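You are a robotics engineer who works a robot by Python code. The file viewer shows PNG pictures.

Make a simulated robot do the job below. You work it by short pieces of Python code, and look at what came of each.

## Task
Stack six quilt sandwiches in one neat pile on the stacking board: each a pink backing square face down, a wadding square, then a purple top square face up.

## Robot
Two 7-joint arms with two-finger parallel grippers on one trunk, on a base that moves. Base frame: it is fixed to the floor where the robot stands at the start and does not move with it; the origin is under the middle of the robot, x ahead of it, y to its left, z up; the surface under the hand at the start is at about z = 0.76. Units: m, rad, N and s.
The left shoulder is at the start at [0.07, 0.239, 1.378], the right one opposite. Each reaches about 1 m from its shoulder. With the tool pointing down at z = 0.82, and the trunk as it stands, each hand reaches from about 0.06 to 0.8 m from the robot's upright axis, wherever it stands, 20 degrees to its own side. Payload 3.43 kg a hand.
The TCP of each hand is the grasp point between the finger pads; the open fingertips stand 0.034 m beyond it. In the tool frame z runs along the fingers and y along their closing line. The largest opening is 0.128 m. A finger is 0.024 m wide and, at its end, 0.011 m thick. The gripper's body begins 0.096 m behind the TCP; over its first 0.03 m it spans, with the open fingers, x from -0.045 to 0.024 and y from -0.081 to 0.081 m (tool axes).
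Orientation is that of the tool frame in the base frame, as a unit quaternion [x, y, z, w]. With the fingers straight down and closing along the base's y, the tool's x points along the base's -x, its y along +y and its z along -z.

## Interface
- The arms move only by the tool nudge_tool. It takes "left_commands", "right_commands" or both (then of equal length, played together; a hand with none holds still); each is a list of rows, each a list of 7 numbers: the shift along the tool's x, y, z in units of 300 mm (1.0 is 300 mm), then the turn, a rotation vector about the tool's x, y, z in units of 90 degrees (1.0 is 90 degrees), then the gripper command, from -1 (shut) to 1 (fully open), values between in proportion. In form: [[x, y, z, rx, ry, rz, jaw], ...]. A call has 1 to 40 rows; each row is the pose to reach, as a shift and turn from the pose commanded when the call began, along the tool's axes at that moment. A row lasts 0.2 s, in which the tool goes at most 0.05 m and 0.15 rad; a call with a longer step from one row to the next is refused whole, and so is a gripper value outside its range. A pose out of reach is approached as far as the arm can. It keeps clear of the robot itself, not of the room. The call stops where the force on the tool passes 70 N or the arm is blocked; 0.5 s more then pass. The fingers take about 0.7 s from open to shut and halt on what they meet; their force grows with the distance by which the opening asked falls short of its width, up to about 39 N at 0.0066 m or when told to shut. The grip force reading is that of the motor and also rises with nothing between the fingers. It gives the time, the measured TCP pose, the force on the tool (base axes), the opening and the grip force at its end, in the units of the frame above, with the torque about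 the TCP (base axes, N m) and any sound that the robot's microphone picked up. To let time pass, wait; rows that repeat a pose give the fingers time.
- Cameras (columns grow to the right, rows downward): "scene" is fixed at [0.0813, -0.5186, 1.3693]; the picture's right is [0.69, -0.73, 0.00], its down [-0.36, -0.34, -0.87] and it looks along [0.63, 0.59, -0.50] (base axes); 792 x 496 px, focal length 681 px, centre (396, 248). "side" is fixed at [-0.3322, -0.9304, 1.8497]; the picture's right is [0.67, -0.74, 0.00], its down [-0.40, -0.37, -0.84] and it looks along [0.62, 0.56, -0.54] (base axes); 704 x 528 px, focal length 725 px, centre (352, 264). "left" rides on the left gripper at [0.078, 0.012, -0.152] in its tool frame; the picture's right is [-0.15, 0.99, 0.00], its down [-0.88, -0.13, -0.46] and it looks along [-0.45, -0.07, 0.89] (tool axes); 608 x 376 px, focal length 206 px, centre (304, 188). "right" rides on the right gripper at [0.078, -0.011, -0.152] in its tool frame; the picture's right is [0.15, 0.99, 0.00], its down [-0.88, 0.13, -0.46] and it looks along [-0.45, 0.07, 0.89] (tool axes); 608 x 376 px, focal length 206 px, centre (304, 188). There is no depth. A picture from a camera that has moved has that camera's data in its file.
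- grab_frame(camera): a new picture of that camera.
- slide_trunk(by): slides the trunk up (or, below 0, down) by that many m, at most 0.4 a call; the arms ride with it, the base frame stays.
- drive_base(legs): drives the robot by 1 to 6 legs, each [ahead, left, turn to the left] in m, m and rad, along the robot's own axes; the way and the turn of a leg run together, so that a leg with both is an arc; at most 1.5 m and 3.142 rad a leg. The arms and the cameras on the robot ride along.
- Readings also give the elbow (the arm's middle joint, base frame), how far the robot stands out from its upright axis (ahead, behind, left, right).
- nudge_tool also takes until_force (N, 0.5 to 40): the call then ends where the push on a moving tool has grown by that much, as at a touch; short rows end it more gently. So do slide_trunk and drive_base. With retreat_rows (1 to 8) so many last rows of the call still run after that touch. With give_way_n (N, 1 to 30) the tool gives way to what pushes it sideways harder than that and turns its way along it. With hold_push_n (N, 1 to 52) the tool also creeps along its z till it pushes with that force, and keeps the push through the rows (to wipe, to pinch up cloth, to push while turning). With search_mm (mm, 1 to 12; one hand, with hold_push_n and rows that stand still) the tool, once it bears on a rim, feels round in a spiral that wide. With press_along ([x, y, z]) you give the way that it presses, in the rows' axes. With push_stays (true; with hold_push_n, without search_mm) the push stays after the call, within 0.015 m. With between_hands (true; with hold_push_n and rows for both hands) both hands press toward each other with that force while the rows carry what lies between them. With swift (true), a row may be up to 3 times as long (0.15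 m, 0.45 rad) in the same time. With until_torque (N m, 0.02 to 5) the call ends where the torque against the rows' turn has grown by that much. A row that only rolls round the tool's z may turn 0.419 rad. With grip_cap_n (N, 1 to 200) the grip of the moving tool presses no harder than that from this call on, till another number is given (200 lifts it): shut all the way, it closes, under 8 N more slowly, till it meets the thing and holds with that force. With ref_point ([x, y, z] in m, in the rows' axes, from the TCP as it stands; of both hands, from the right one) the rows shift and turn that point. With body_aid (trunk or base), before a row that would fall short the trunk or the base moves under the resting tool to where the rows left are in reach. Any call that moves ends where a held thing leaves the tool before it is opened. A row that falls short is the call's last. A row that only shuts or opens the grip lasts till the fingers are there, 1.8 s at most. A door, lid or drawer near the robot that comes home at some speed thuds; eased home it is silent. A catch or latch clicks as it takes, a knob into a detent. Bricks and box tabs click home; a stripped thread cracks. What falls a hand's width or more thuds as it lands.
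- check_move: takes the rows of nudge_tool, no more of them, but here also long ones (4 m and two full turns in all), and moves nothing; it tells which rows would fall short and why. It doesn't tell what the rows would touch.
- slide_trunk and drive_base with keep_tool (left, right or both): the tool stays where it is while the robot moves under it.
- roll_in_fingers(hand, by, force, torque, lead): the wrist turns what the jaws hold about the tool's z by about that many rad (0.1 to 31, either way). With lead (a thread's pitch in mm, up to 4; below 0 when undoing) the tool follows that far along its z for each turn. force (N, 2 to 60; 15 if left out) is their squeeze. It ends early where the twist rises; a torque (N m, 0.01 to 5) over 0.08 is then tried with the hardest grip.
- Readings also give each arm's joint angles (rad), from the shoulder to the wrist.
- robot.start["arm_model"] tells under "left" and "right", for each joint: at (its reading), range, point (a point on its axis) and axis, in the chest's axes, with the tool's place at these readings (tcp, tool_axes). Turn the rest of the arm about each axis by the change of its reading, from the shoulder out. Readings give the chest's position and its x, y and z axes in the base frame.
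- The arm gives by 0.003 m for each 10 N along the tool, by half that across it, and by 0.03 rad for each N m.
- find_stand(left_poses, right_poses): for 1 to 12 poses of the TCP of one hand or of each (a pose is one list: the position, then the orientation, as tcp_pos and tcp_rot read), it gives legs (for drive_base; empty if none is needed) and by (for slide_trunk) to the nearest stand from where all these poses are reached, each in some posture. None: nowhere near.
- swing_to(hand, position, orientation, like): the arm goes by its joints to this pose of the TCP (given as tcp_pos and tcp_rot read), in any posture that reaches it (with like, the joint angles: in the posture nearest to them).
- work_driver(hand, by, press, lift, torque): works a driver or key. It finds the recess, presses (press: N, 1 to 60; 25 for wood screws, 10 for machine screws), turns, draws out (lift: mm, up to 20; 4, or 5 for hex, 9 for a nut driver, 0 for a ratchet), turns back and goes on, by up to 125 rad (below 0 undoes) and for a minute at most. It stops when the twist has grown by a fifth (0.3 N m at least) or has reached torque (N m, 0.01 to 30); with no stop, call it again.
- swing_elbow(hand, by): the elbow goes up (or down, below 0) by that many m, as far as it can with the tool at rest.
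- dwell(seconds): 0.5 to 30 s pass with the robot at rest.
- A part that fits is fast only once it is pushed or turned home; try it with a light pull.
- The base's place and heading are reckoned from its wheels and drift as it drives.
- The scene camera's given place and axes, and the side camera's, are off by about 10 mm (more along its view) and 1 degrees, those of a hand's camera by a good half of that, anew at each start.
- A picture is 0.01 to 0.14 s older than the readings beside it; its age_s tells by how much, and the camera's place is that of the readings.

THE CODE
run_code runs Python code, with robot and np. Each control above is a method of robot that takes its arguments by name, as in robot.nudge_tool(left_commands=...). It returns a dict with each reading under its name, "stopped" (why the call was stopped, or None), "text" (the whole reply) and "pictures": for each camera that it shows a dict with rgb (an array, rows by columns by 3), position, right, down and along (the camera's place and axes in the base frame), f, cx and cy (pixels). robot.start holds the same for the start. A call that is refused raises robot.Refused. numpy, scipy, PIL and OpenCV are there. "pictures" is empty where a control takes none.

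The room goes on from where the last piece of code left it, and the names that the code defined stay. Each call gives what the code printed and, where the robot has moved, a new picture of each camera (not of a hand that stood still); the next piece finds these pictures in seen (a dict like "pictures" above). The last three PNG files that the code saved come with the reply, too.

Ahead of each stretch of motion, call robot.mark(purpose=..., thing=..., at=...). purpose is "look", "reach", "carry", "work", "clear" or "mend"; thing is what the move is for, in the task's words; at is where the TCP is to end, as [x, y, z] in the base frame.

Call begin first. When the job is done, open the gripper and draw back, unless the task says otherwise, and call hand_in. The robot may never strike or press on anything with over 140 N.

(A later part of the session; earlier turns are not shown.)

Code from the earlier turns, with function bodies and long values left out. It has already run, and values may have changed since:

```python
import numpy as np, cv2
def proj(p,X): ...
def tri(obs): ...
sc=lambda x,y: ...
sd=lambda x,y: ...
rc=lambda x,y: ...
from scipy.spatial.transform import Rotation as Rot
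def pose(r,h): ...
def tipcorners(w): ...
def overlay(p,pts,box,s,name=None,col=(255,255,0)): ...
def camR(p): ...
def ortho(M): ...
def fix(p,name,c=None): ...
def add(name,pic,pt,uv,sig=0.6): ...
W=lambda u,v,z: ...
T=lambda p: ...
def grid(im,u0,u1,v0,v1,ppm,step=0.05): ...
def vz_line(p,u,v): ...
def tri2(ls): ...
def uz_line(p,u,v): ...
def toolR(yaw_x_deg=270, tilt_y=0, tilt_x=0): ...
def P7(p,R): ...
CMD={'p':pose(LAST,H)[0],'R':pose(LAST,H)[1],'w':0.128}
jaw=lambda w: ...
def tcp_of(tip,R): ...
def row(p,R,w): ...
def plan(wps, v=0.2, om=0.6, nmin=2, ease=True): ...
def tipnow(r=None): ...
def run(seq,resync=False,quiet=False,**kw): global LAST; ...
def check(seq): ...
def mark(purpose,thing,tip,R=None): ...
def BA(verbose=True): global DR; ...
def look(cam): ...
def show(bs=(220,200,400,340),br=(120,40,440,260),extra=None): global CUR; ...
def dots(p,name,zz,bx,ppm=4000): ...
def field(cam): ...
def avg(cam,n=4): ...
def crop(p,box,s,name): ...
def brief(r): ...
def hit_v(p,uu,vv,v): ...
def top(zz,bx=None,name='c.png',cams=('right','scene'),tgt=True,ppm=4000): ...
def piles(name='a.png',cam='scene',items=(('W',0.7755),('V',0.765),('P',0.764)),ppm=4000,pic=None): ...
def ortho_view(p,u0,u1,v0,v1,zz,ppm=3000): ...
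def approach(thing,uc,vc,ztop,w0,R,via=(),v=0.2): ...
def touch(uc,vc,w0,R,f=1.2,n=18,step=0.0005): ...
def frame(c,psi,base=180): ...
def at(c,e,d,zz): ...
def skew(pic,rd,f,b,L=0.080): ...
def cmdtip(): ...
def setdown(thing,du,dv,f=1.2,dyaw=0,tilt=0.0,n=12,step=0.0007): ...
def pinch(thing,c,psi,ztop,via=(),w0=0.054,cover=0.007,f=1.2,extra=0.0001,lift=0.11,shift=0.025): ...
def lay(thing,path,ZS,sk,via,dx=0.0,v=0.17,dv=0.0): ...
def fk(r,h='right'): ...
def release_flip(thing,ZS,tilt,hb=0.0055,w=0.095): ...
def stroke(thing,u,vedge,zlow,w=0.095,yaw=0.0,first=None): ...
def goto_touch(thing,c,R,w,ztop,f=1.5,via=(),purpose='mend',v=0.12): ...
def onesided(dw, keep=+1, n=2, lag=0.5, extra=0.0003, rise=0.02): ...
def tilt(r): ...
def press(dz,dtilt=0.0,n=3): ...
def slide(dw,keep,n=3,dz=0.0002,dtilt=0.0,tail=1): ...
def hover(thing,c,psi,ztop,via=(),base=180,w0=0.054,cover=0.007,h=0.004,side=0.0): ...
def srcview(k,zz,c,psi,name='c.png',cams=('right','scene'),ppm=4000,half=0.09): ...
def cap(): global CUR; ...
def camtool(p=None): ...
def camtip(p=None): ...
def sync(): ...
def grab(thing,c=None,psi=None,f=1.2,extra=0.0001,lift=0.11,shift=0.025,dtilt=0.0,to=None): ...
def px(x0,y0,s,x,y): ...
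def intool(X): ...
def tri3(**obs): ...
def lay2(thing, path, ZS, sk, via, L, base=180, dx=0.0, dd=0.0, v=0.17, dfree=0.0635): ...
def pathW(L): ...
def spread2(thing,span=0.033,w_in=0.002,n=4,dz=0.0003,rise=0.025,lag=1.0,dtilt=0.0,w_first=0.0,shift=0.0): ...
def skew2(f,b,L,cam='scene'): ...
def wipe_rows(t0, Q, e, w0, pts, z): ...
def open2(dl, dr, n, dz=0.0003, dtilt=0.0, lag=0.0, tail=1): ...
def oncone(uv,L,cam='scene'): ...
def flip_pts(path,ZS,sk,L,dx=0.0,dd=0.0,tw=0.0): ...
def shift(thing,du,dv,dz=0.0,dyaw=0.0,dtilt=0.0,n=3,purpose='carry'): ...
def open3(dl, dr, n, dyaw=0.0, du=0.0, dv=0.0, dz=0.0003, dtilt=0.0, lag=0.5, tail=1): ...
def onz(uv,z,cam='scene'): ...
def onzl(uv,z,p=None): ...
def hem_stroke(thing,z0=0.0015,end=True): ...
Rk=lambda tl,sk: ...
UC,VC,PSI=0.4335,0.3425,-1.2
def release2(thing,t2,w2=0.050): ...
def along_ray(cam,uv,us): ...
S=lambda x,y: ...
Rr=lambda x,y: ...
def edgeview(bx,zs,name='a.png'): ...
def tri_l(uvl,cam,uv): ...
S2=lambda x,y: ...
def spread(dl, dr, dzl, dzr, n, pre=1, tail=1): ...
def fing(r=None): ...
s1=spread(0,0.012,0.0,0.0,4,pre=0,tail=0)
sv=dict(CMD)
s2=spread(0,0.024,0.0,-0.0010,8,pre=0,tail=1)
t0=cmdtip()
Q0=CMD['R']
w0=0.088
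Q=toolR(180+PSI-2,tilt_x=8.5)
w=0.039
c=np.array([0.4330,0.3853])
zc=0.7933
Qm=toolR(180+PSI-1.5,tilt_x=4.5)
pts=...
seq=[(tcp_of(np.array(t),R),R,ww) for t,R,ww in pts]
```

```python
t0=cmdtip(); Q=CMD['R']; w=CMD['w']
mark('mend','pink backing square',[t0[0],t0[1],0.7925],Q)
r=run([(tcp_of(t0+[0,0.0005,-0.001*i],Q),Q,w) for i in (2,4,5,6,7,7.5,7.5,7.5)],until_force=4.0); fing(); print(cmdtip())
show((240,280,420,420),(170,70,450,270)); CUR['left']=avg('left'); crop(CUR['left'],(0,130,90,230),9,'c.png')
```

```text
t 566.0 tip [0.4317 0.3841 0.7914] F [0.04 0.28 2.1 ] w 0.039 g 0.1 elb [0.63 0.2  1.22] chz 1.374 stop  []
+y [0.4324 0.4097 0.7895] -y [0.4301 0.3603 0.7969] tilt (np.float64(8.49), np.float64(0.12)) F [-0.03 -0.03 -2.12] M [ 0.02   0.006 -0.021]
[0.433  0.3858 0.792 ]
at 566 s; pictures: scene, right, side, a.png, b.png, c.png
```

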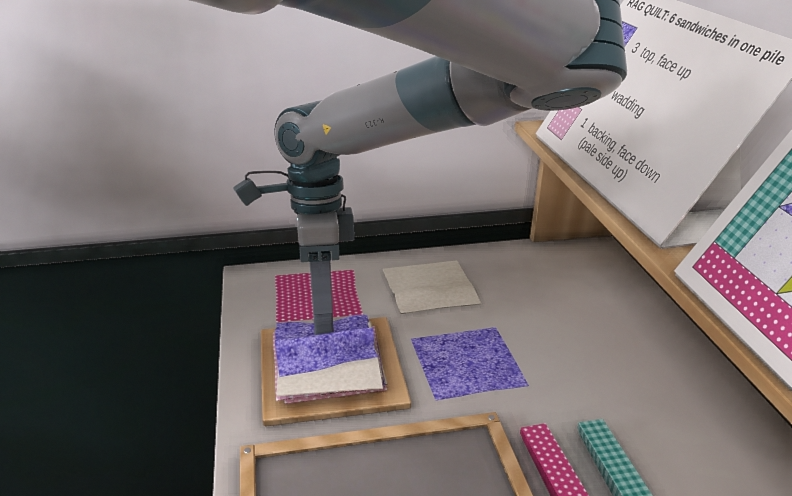

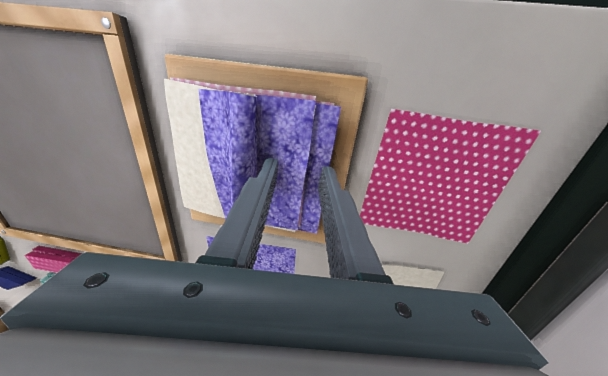

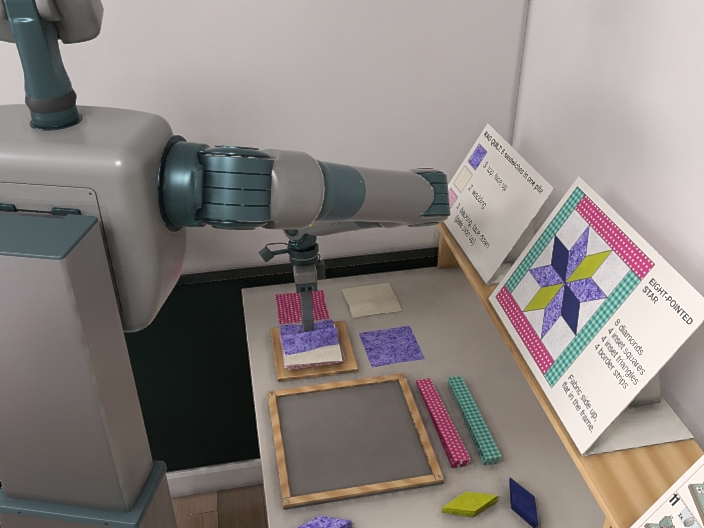

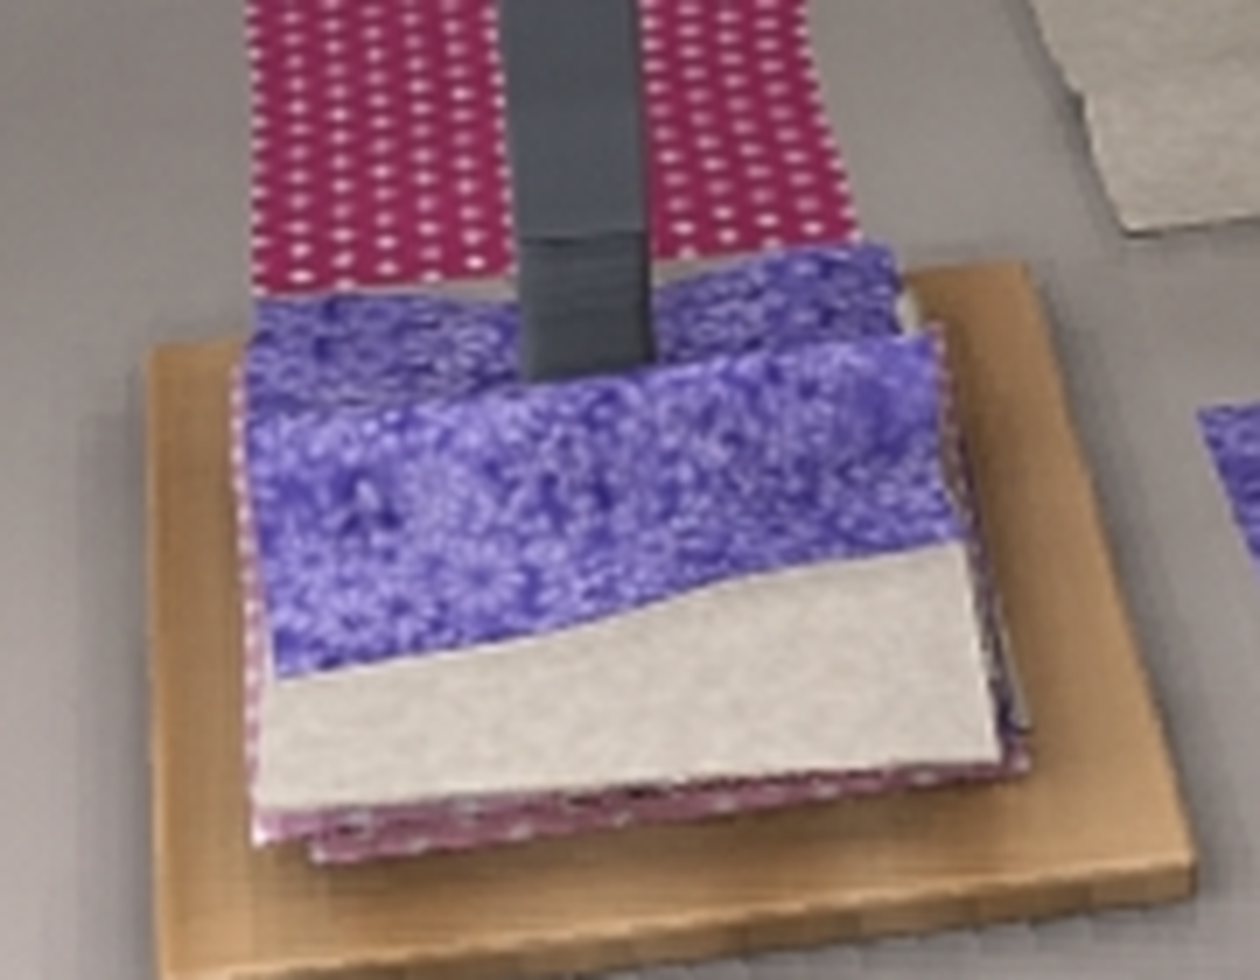

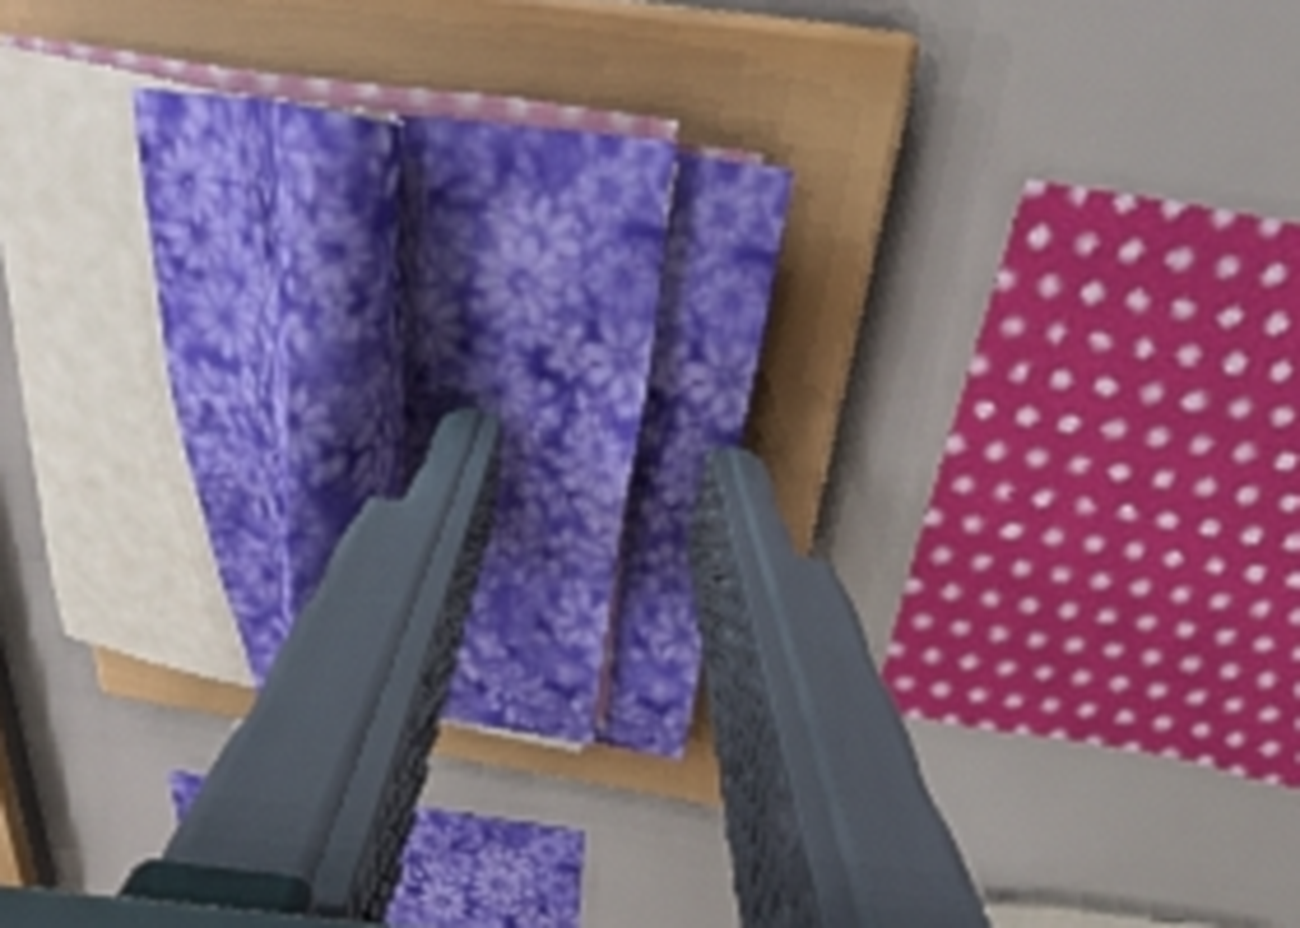

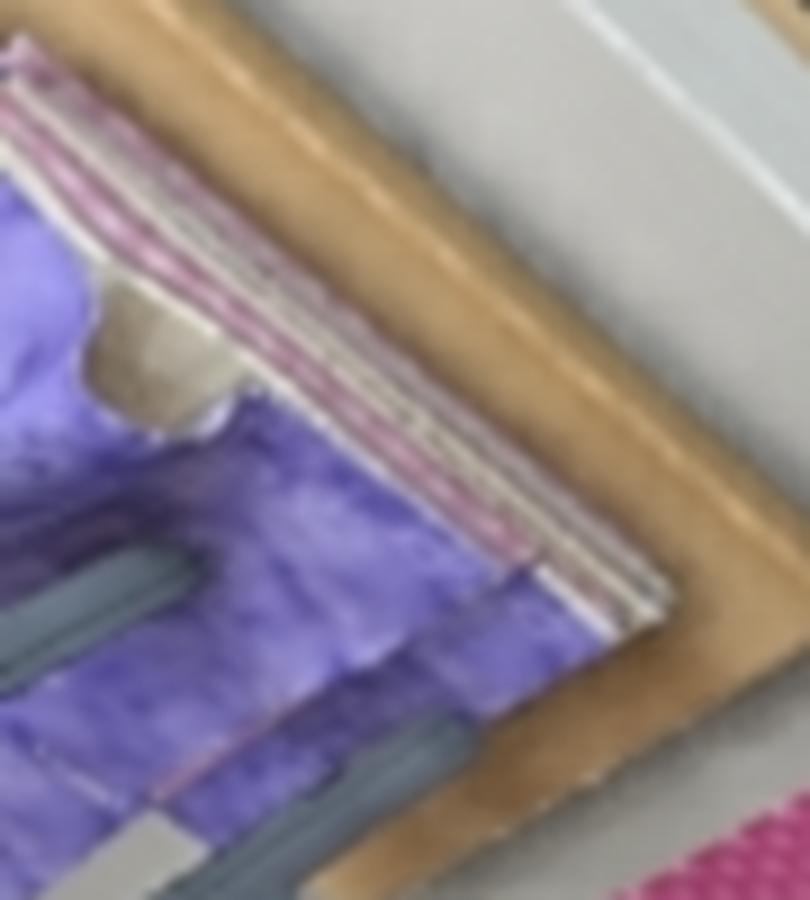

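```python
def spread(dl,dr,dzl,dzr,n,pre=1,tail=1,so=0.011):
    t0=cmdtip(); Q0=CMD['R']; e=T(Q0[:,1])[:2]; e=e/np.linalg.norm(e); w0=CMD['w']; s0=w0+so
    a0=np.arcsin(-Q0[2,1]); zl=t0[2]-s0/2*np.sin(a0)+dzl; zr=t0[2]+s0/2*np.sin(a0)+dzr; seq=[]; h0=s0*np.cos(a0)
    for k in [0]*pre+list(range(1,n+1))+[n]*tail:
        a=k/n; h=h0+(dl+dr)*a; an=np.arctan2(zr-zl,h); w=np.hypot(zr-zl,h)-so
        Q=Q0@Rot.from_euler('x',an-a0).as_matrix()
        seq.append((tcp_of(at(t0,e,(dl-dr)/2*a,(zl+zr)/2),Q),Q,w))
    return seq
mark('mend','pink backing square',cmdtip()+[0,0.0035,-0.0003],CMD['R'])
r=run(spread(0,-0.007,-0.0010,0.0002,4,pre=1,tail=1,so=0.005)); fing()
show((240,280,420,420),(170,70,450,270)); top(0.794,cams=('right',),name='c.png')
```

```text
t 567.5 tip [0.4332 0.3882 0.7915] F [ 0.36 -0.98  2.5 ] w 0.0325 g 0.4 elb [0.62 0.21 1.21] chz 1.374 stop  []
+y [0.4336 0.4084 0.7877] -y [0.4315 0.3659 0.7966] tilt (np.float64(11.79), np.float64(0.11)) F [-0.41 -1.45 -2.25] M [0.074 0.044 0.001]
at 568 s; pictures: scene, right, side, a.png, b.png, c.png
```

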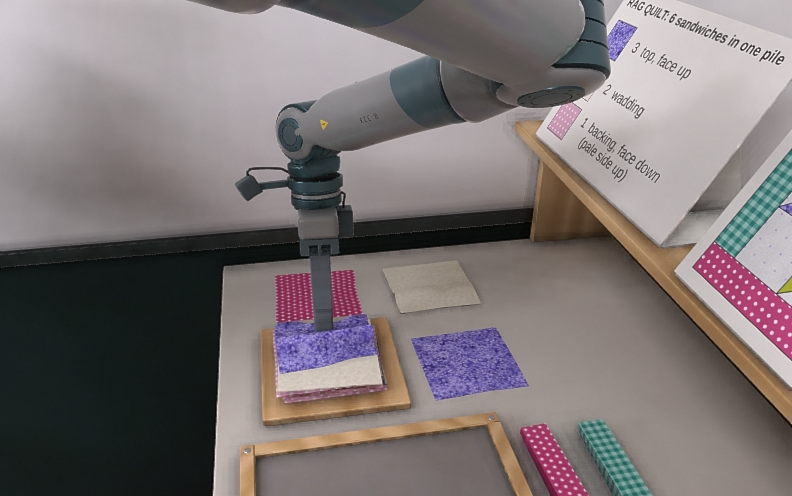

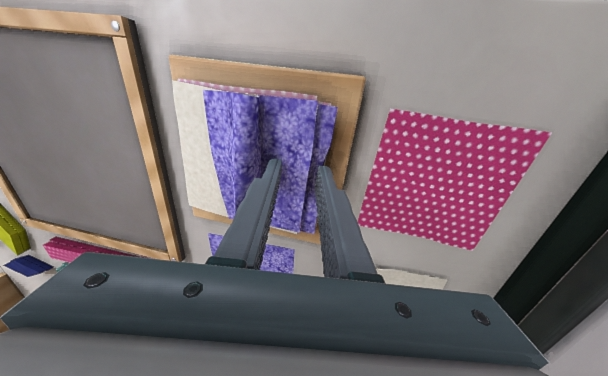

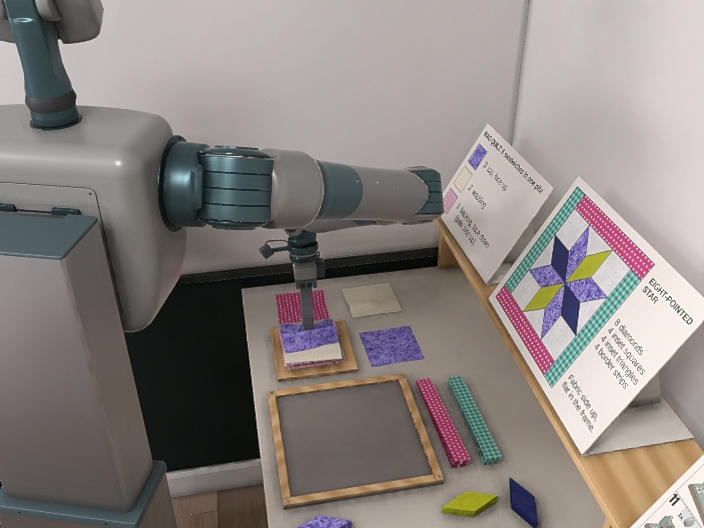

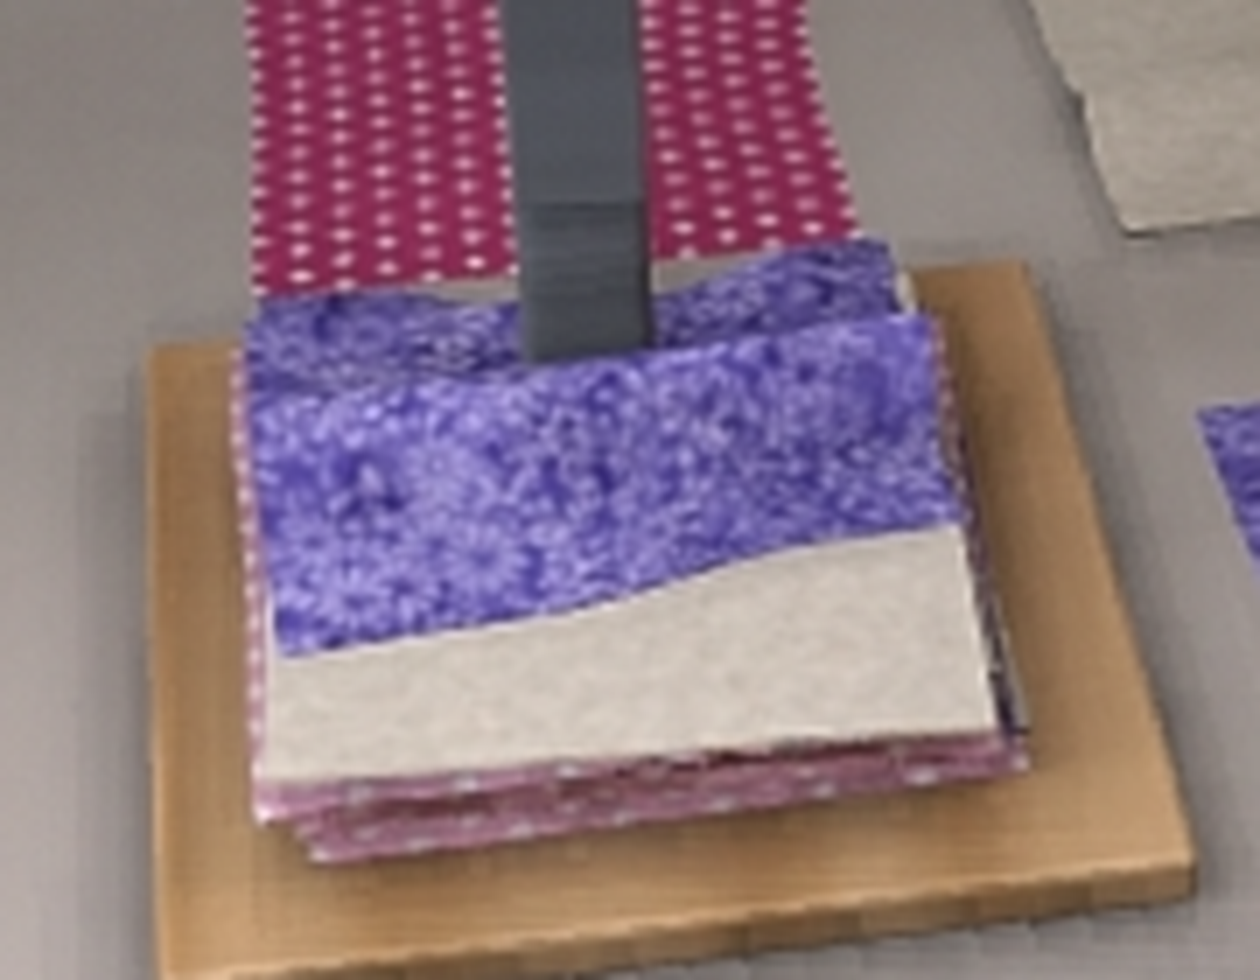

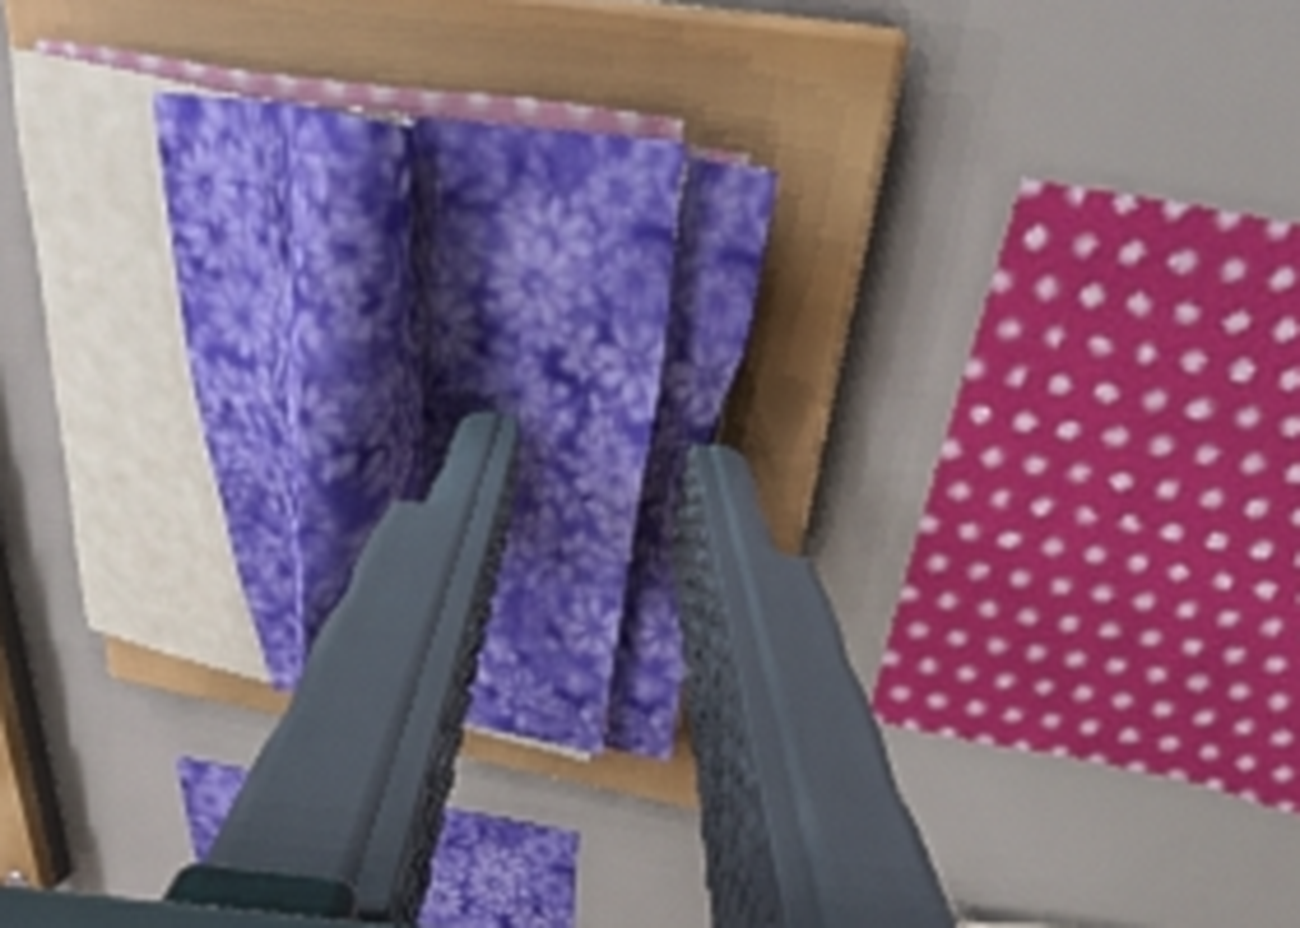

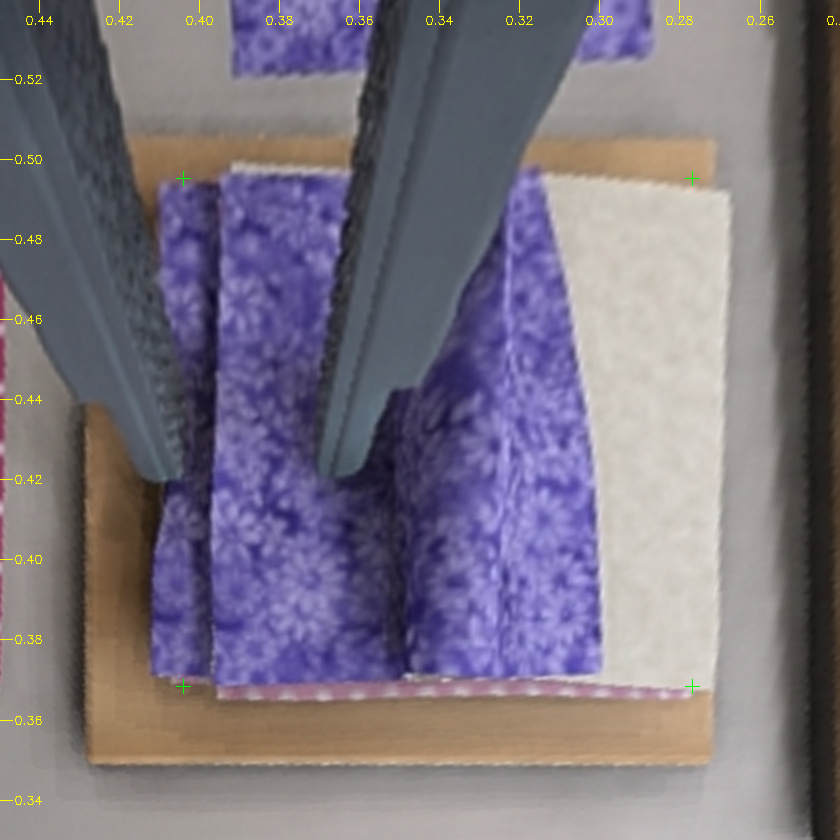

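```python
mark('mend','pink backing square',cmdtip()+[0,0.005,0.0],CMD['R'])
r=run(spread(0.0015,-0.0085,0.0002,0.0002,5,pre=0,tail=1,so=0.005)); fing()
show((240,280,420,420),(170,70,450,270)); top(0.794,cams=('right',),name='c.png')
```

```text
t 569.5 tip [0.4326 0.3947 0.7905] F [ 0.16 -0.88  1.  ] w 0.0251 g 0.6 elb [0.62 0.22 1.21] chz 1.374 stop  []
+y [0.4347 0.4113 0.7873] -y [0.433  0.3764 0.7963] tilt (np.float64(14.4), np.float64(0.05)) F [-0.2  -1.09 -0.75] M [ 0.051 -0.013  0.014]
at 570 s; pictures: scene, right, side, a.png, b.png, c.png
```

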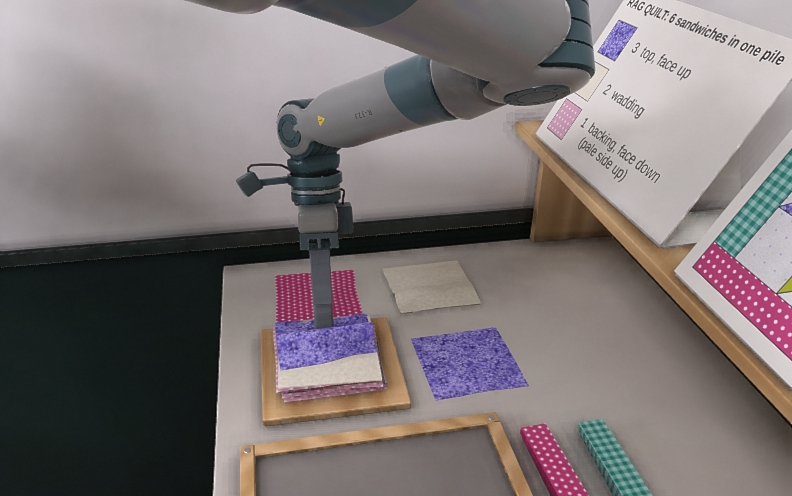

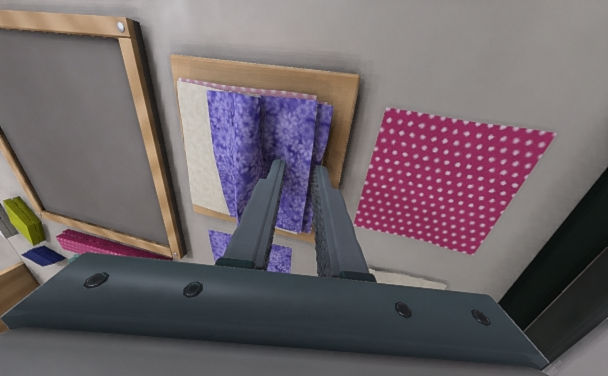

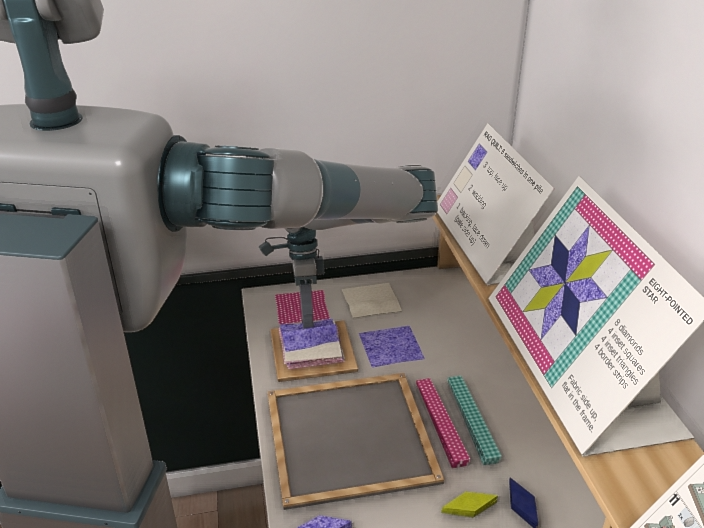

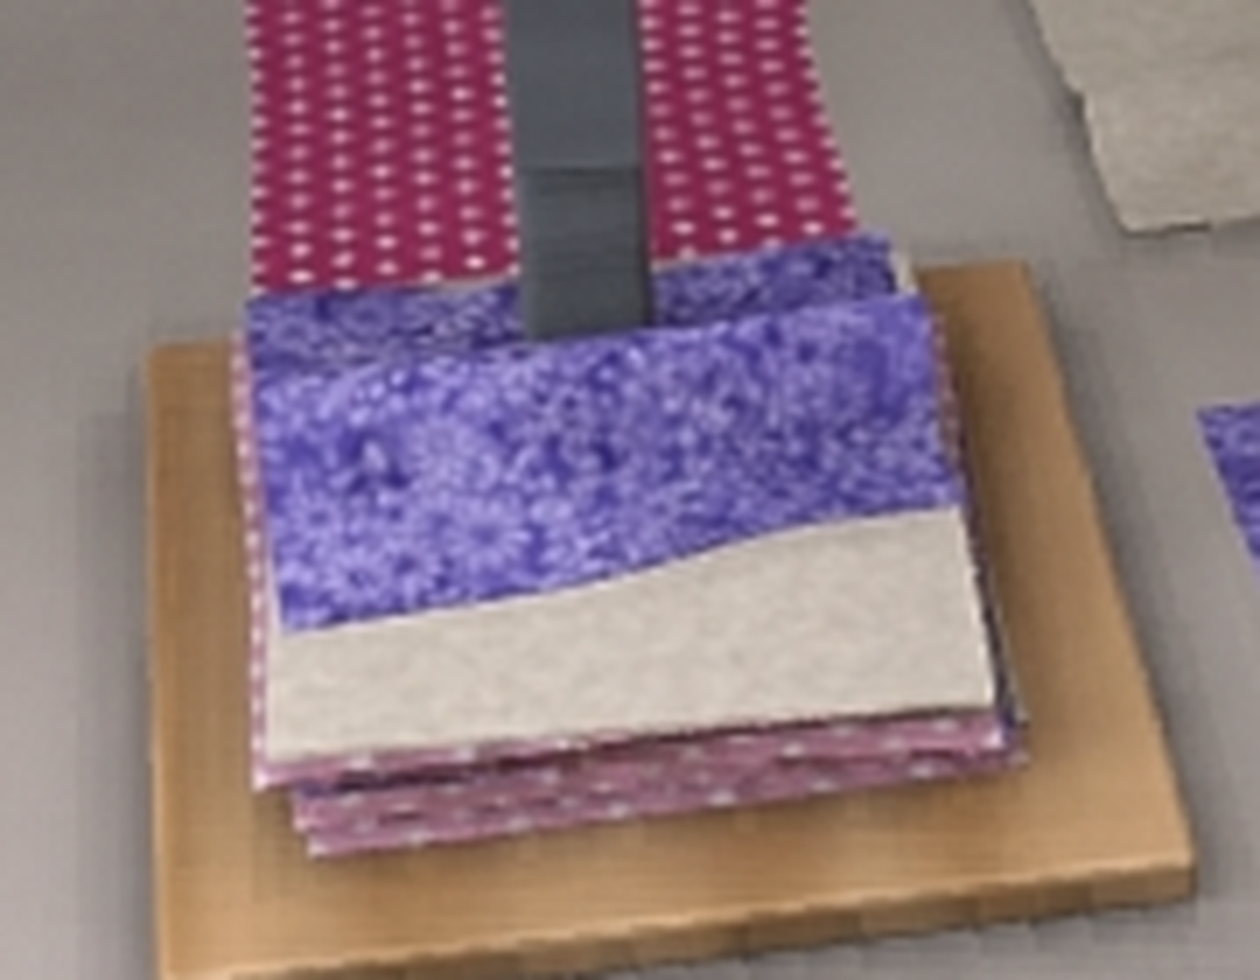

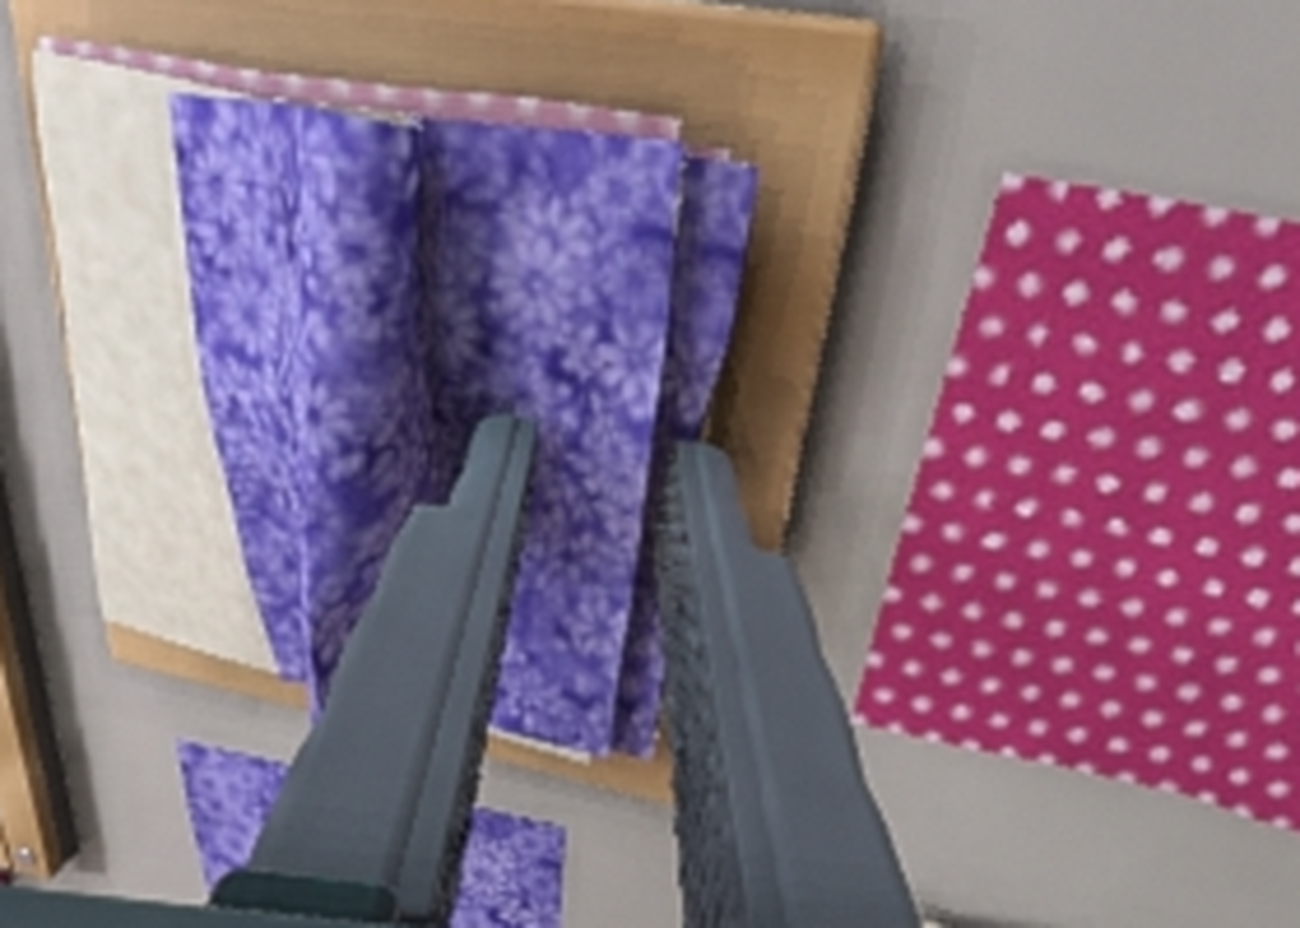

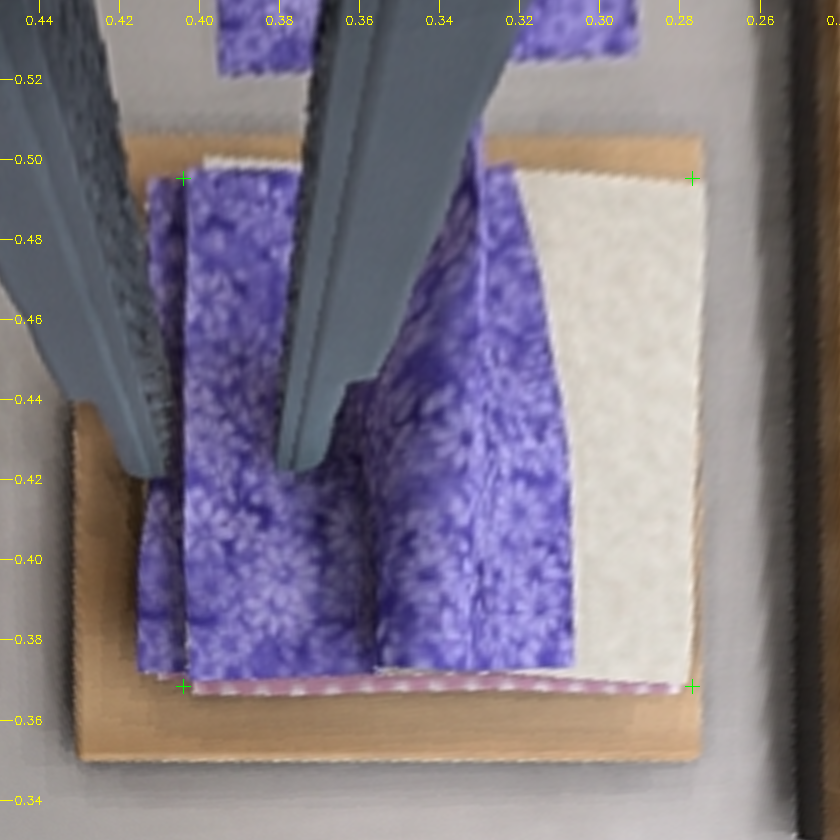

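```python
CUR['scene']=avg('scene'); CUR['side']=avg('side'); CUR['left']=avg('left')
crop(CUR['scene'],(265,365,400,415),10,'a.png'); crop(CUR['left'],(0,130,90,230),9,'c.png'); crop(CUR['side'],(270,310,360,385),12,'b.png')
```

```text
at 570 s; pictures: a.png, c.png, b.png
```

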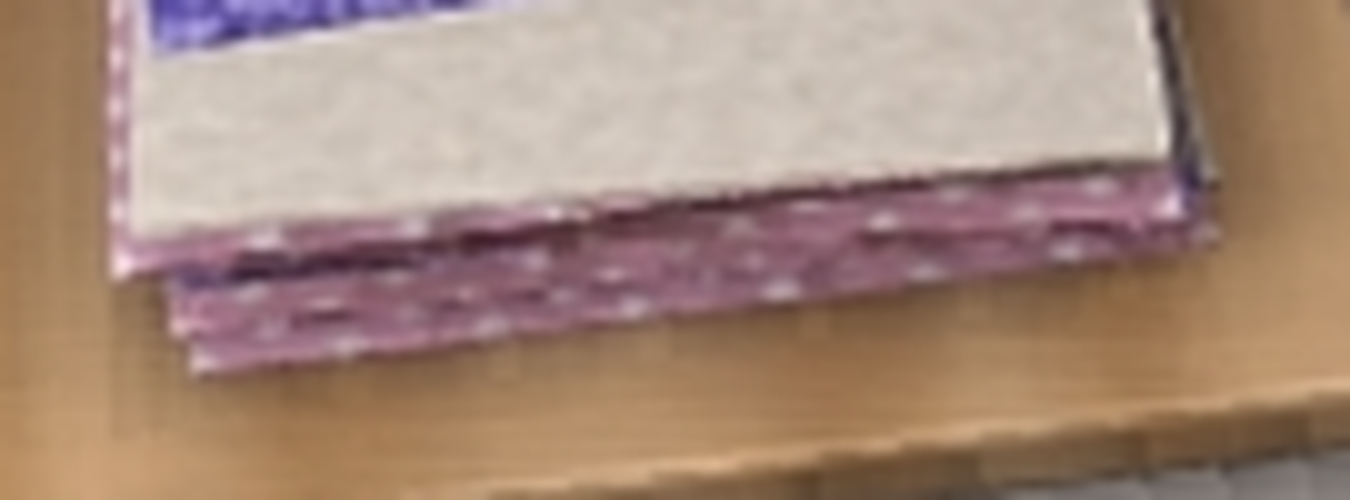

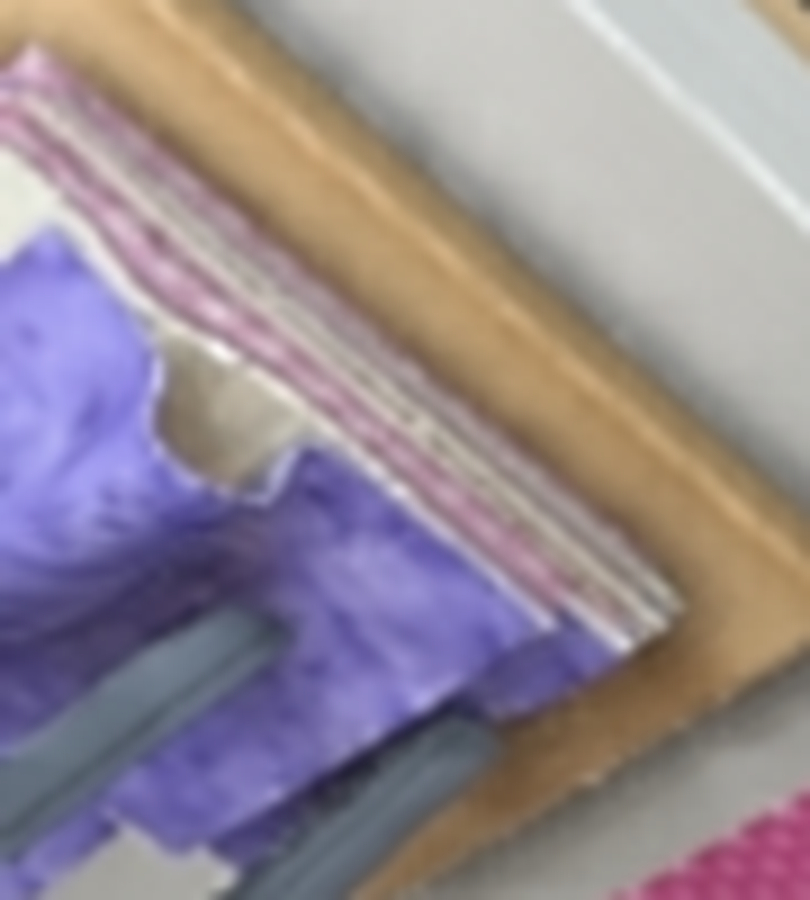

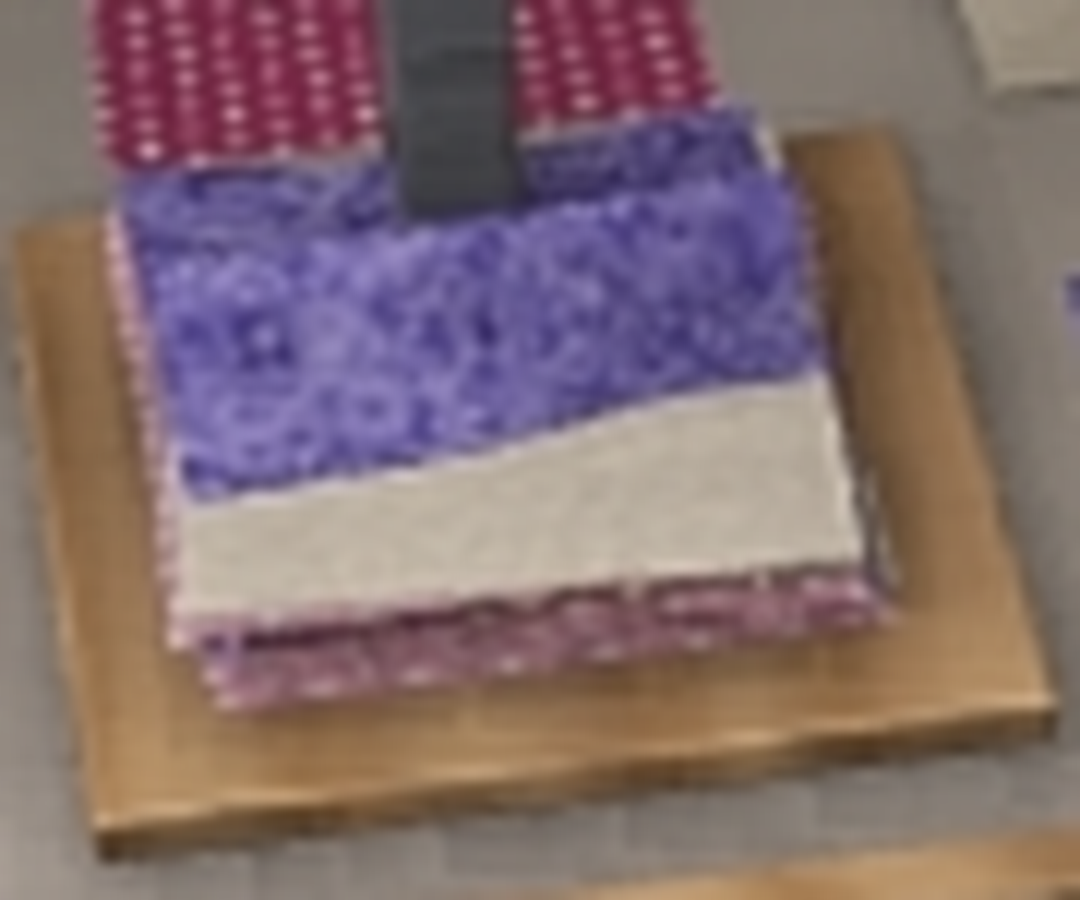

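```python
for nm,(x,y),z in [('pink1 FR',(192,378),0.7706),('pink1 RR',(1218,238),0.7706),('pink2/3 FR',(170,338),0.7765),('pink3/4 FR',(168,295),0.784),('pink5 FR',(112,280),0.7915),('wad5 FR',(133,238),0.7945),('wad5 RR',(1172,152),0.7935),('pink? RR',(1185,215),0.781)]:
    print(nm,onz(px(265,365,10,x,y),z))
print(onz(px(240,280,7,1195,858),0.770),onz(px(240,280,7,150,345),0.770),onz(px(240,280,7,1028,263),0.770))
```

```text
pink1 FR [0.3724 0.2769 0.7706]
pink1 RR [0.5    0.28   0.7706]
pink2/3 FR [0.3702 0.278  0.7765]
pink3/4 FR [0.3705 0.2774 0.784 ]
pink5 FR [0.3643 0.2729 0.7915]
wad5 FR [0.3671 0.2764 0.7945]
wad5 RR [0.4927 0.2713 0.7935]
pink? RR [0.4947 0.2735 0.781 ]
[0.5248 0.2514 0.77  ] [0.3474 0.4304 0.77  ] [0.5258 0.4279 0.77  ]
at 570 s; pictures: none, as the robot has not moved
```

```python
mark('mend','pink backing square',cmdtip()+[0,0.003,0.0],CMD['R'])
r=run(spread(-0.0005,-0.0065,-0.0002,-0.0006,4,pre=1,tail=1,so=0.005)); fing()
show((240,280,420,420),(170,70,450,270)); top(0.794,cams=('right',),name='c.png')
```

```text
t 571.1 tip [0.4321 0.3957 0.7909] F [-1.18 -0.26  1.8 ] w 0.0187 g 0.7 elb [0.61 0.23 1.21] chz 1.374 stop  []
+y [0.4322 0.4109 0.787 ] -y [0.4308 0.3827 0.796 ] tilt (np.float64(17.71), np.float64(0.02)) F [ 1.17 -0.85 -1.62] M [ 0.065 -0.014  0.005]
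at 572 s; pictures: scene, right, side, a.png, b.png, c.png
```

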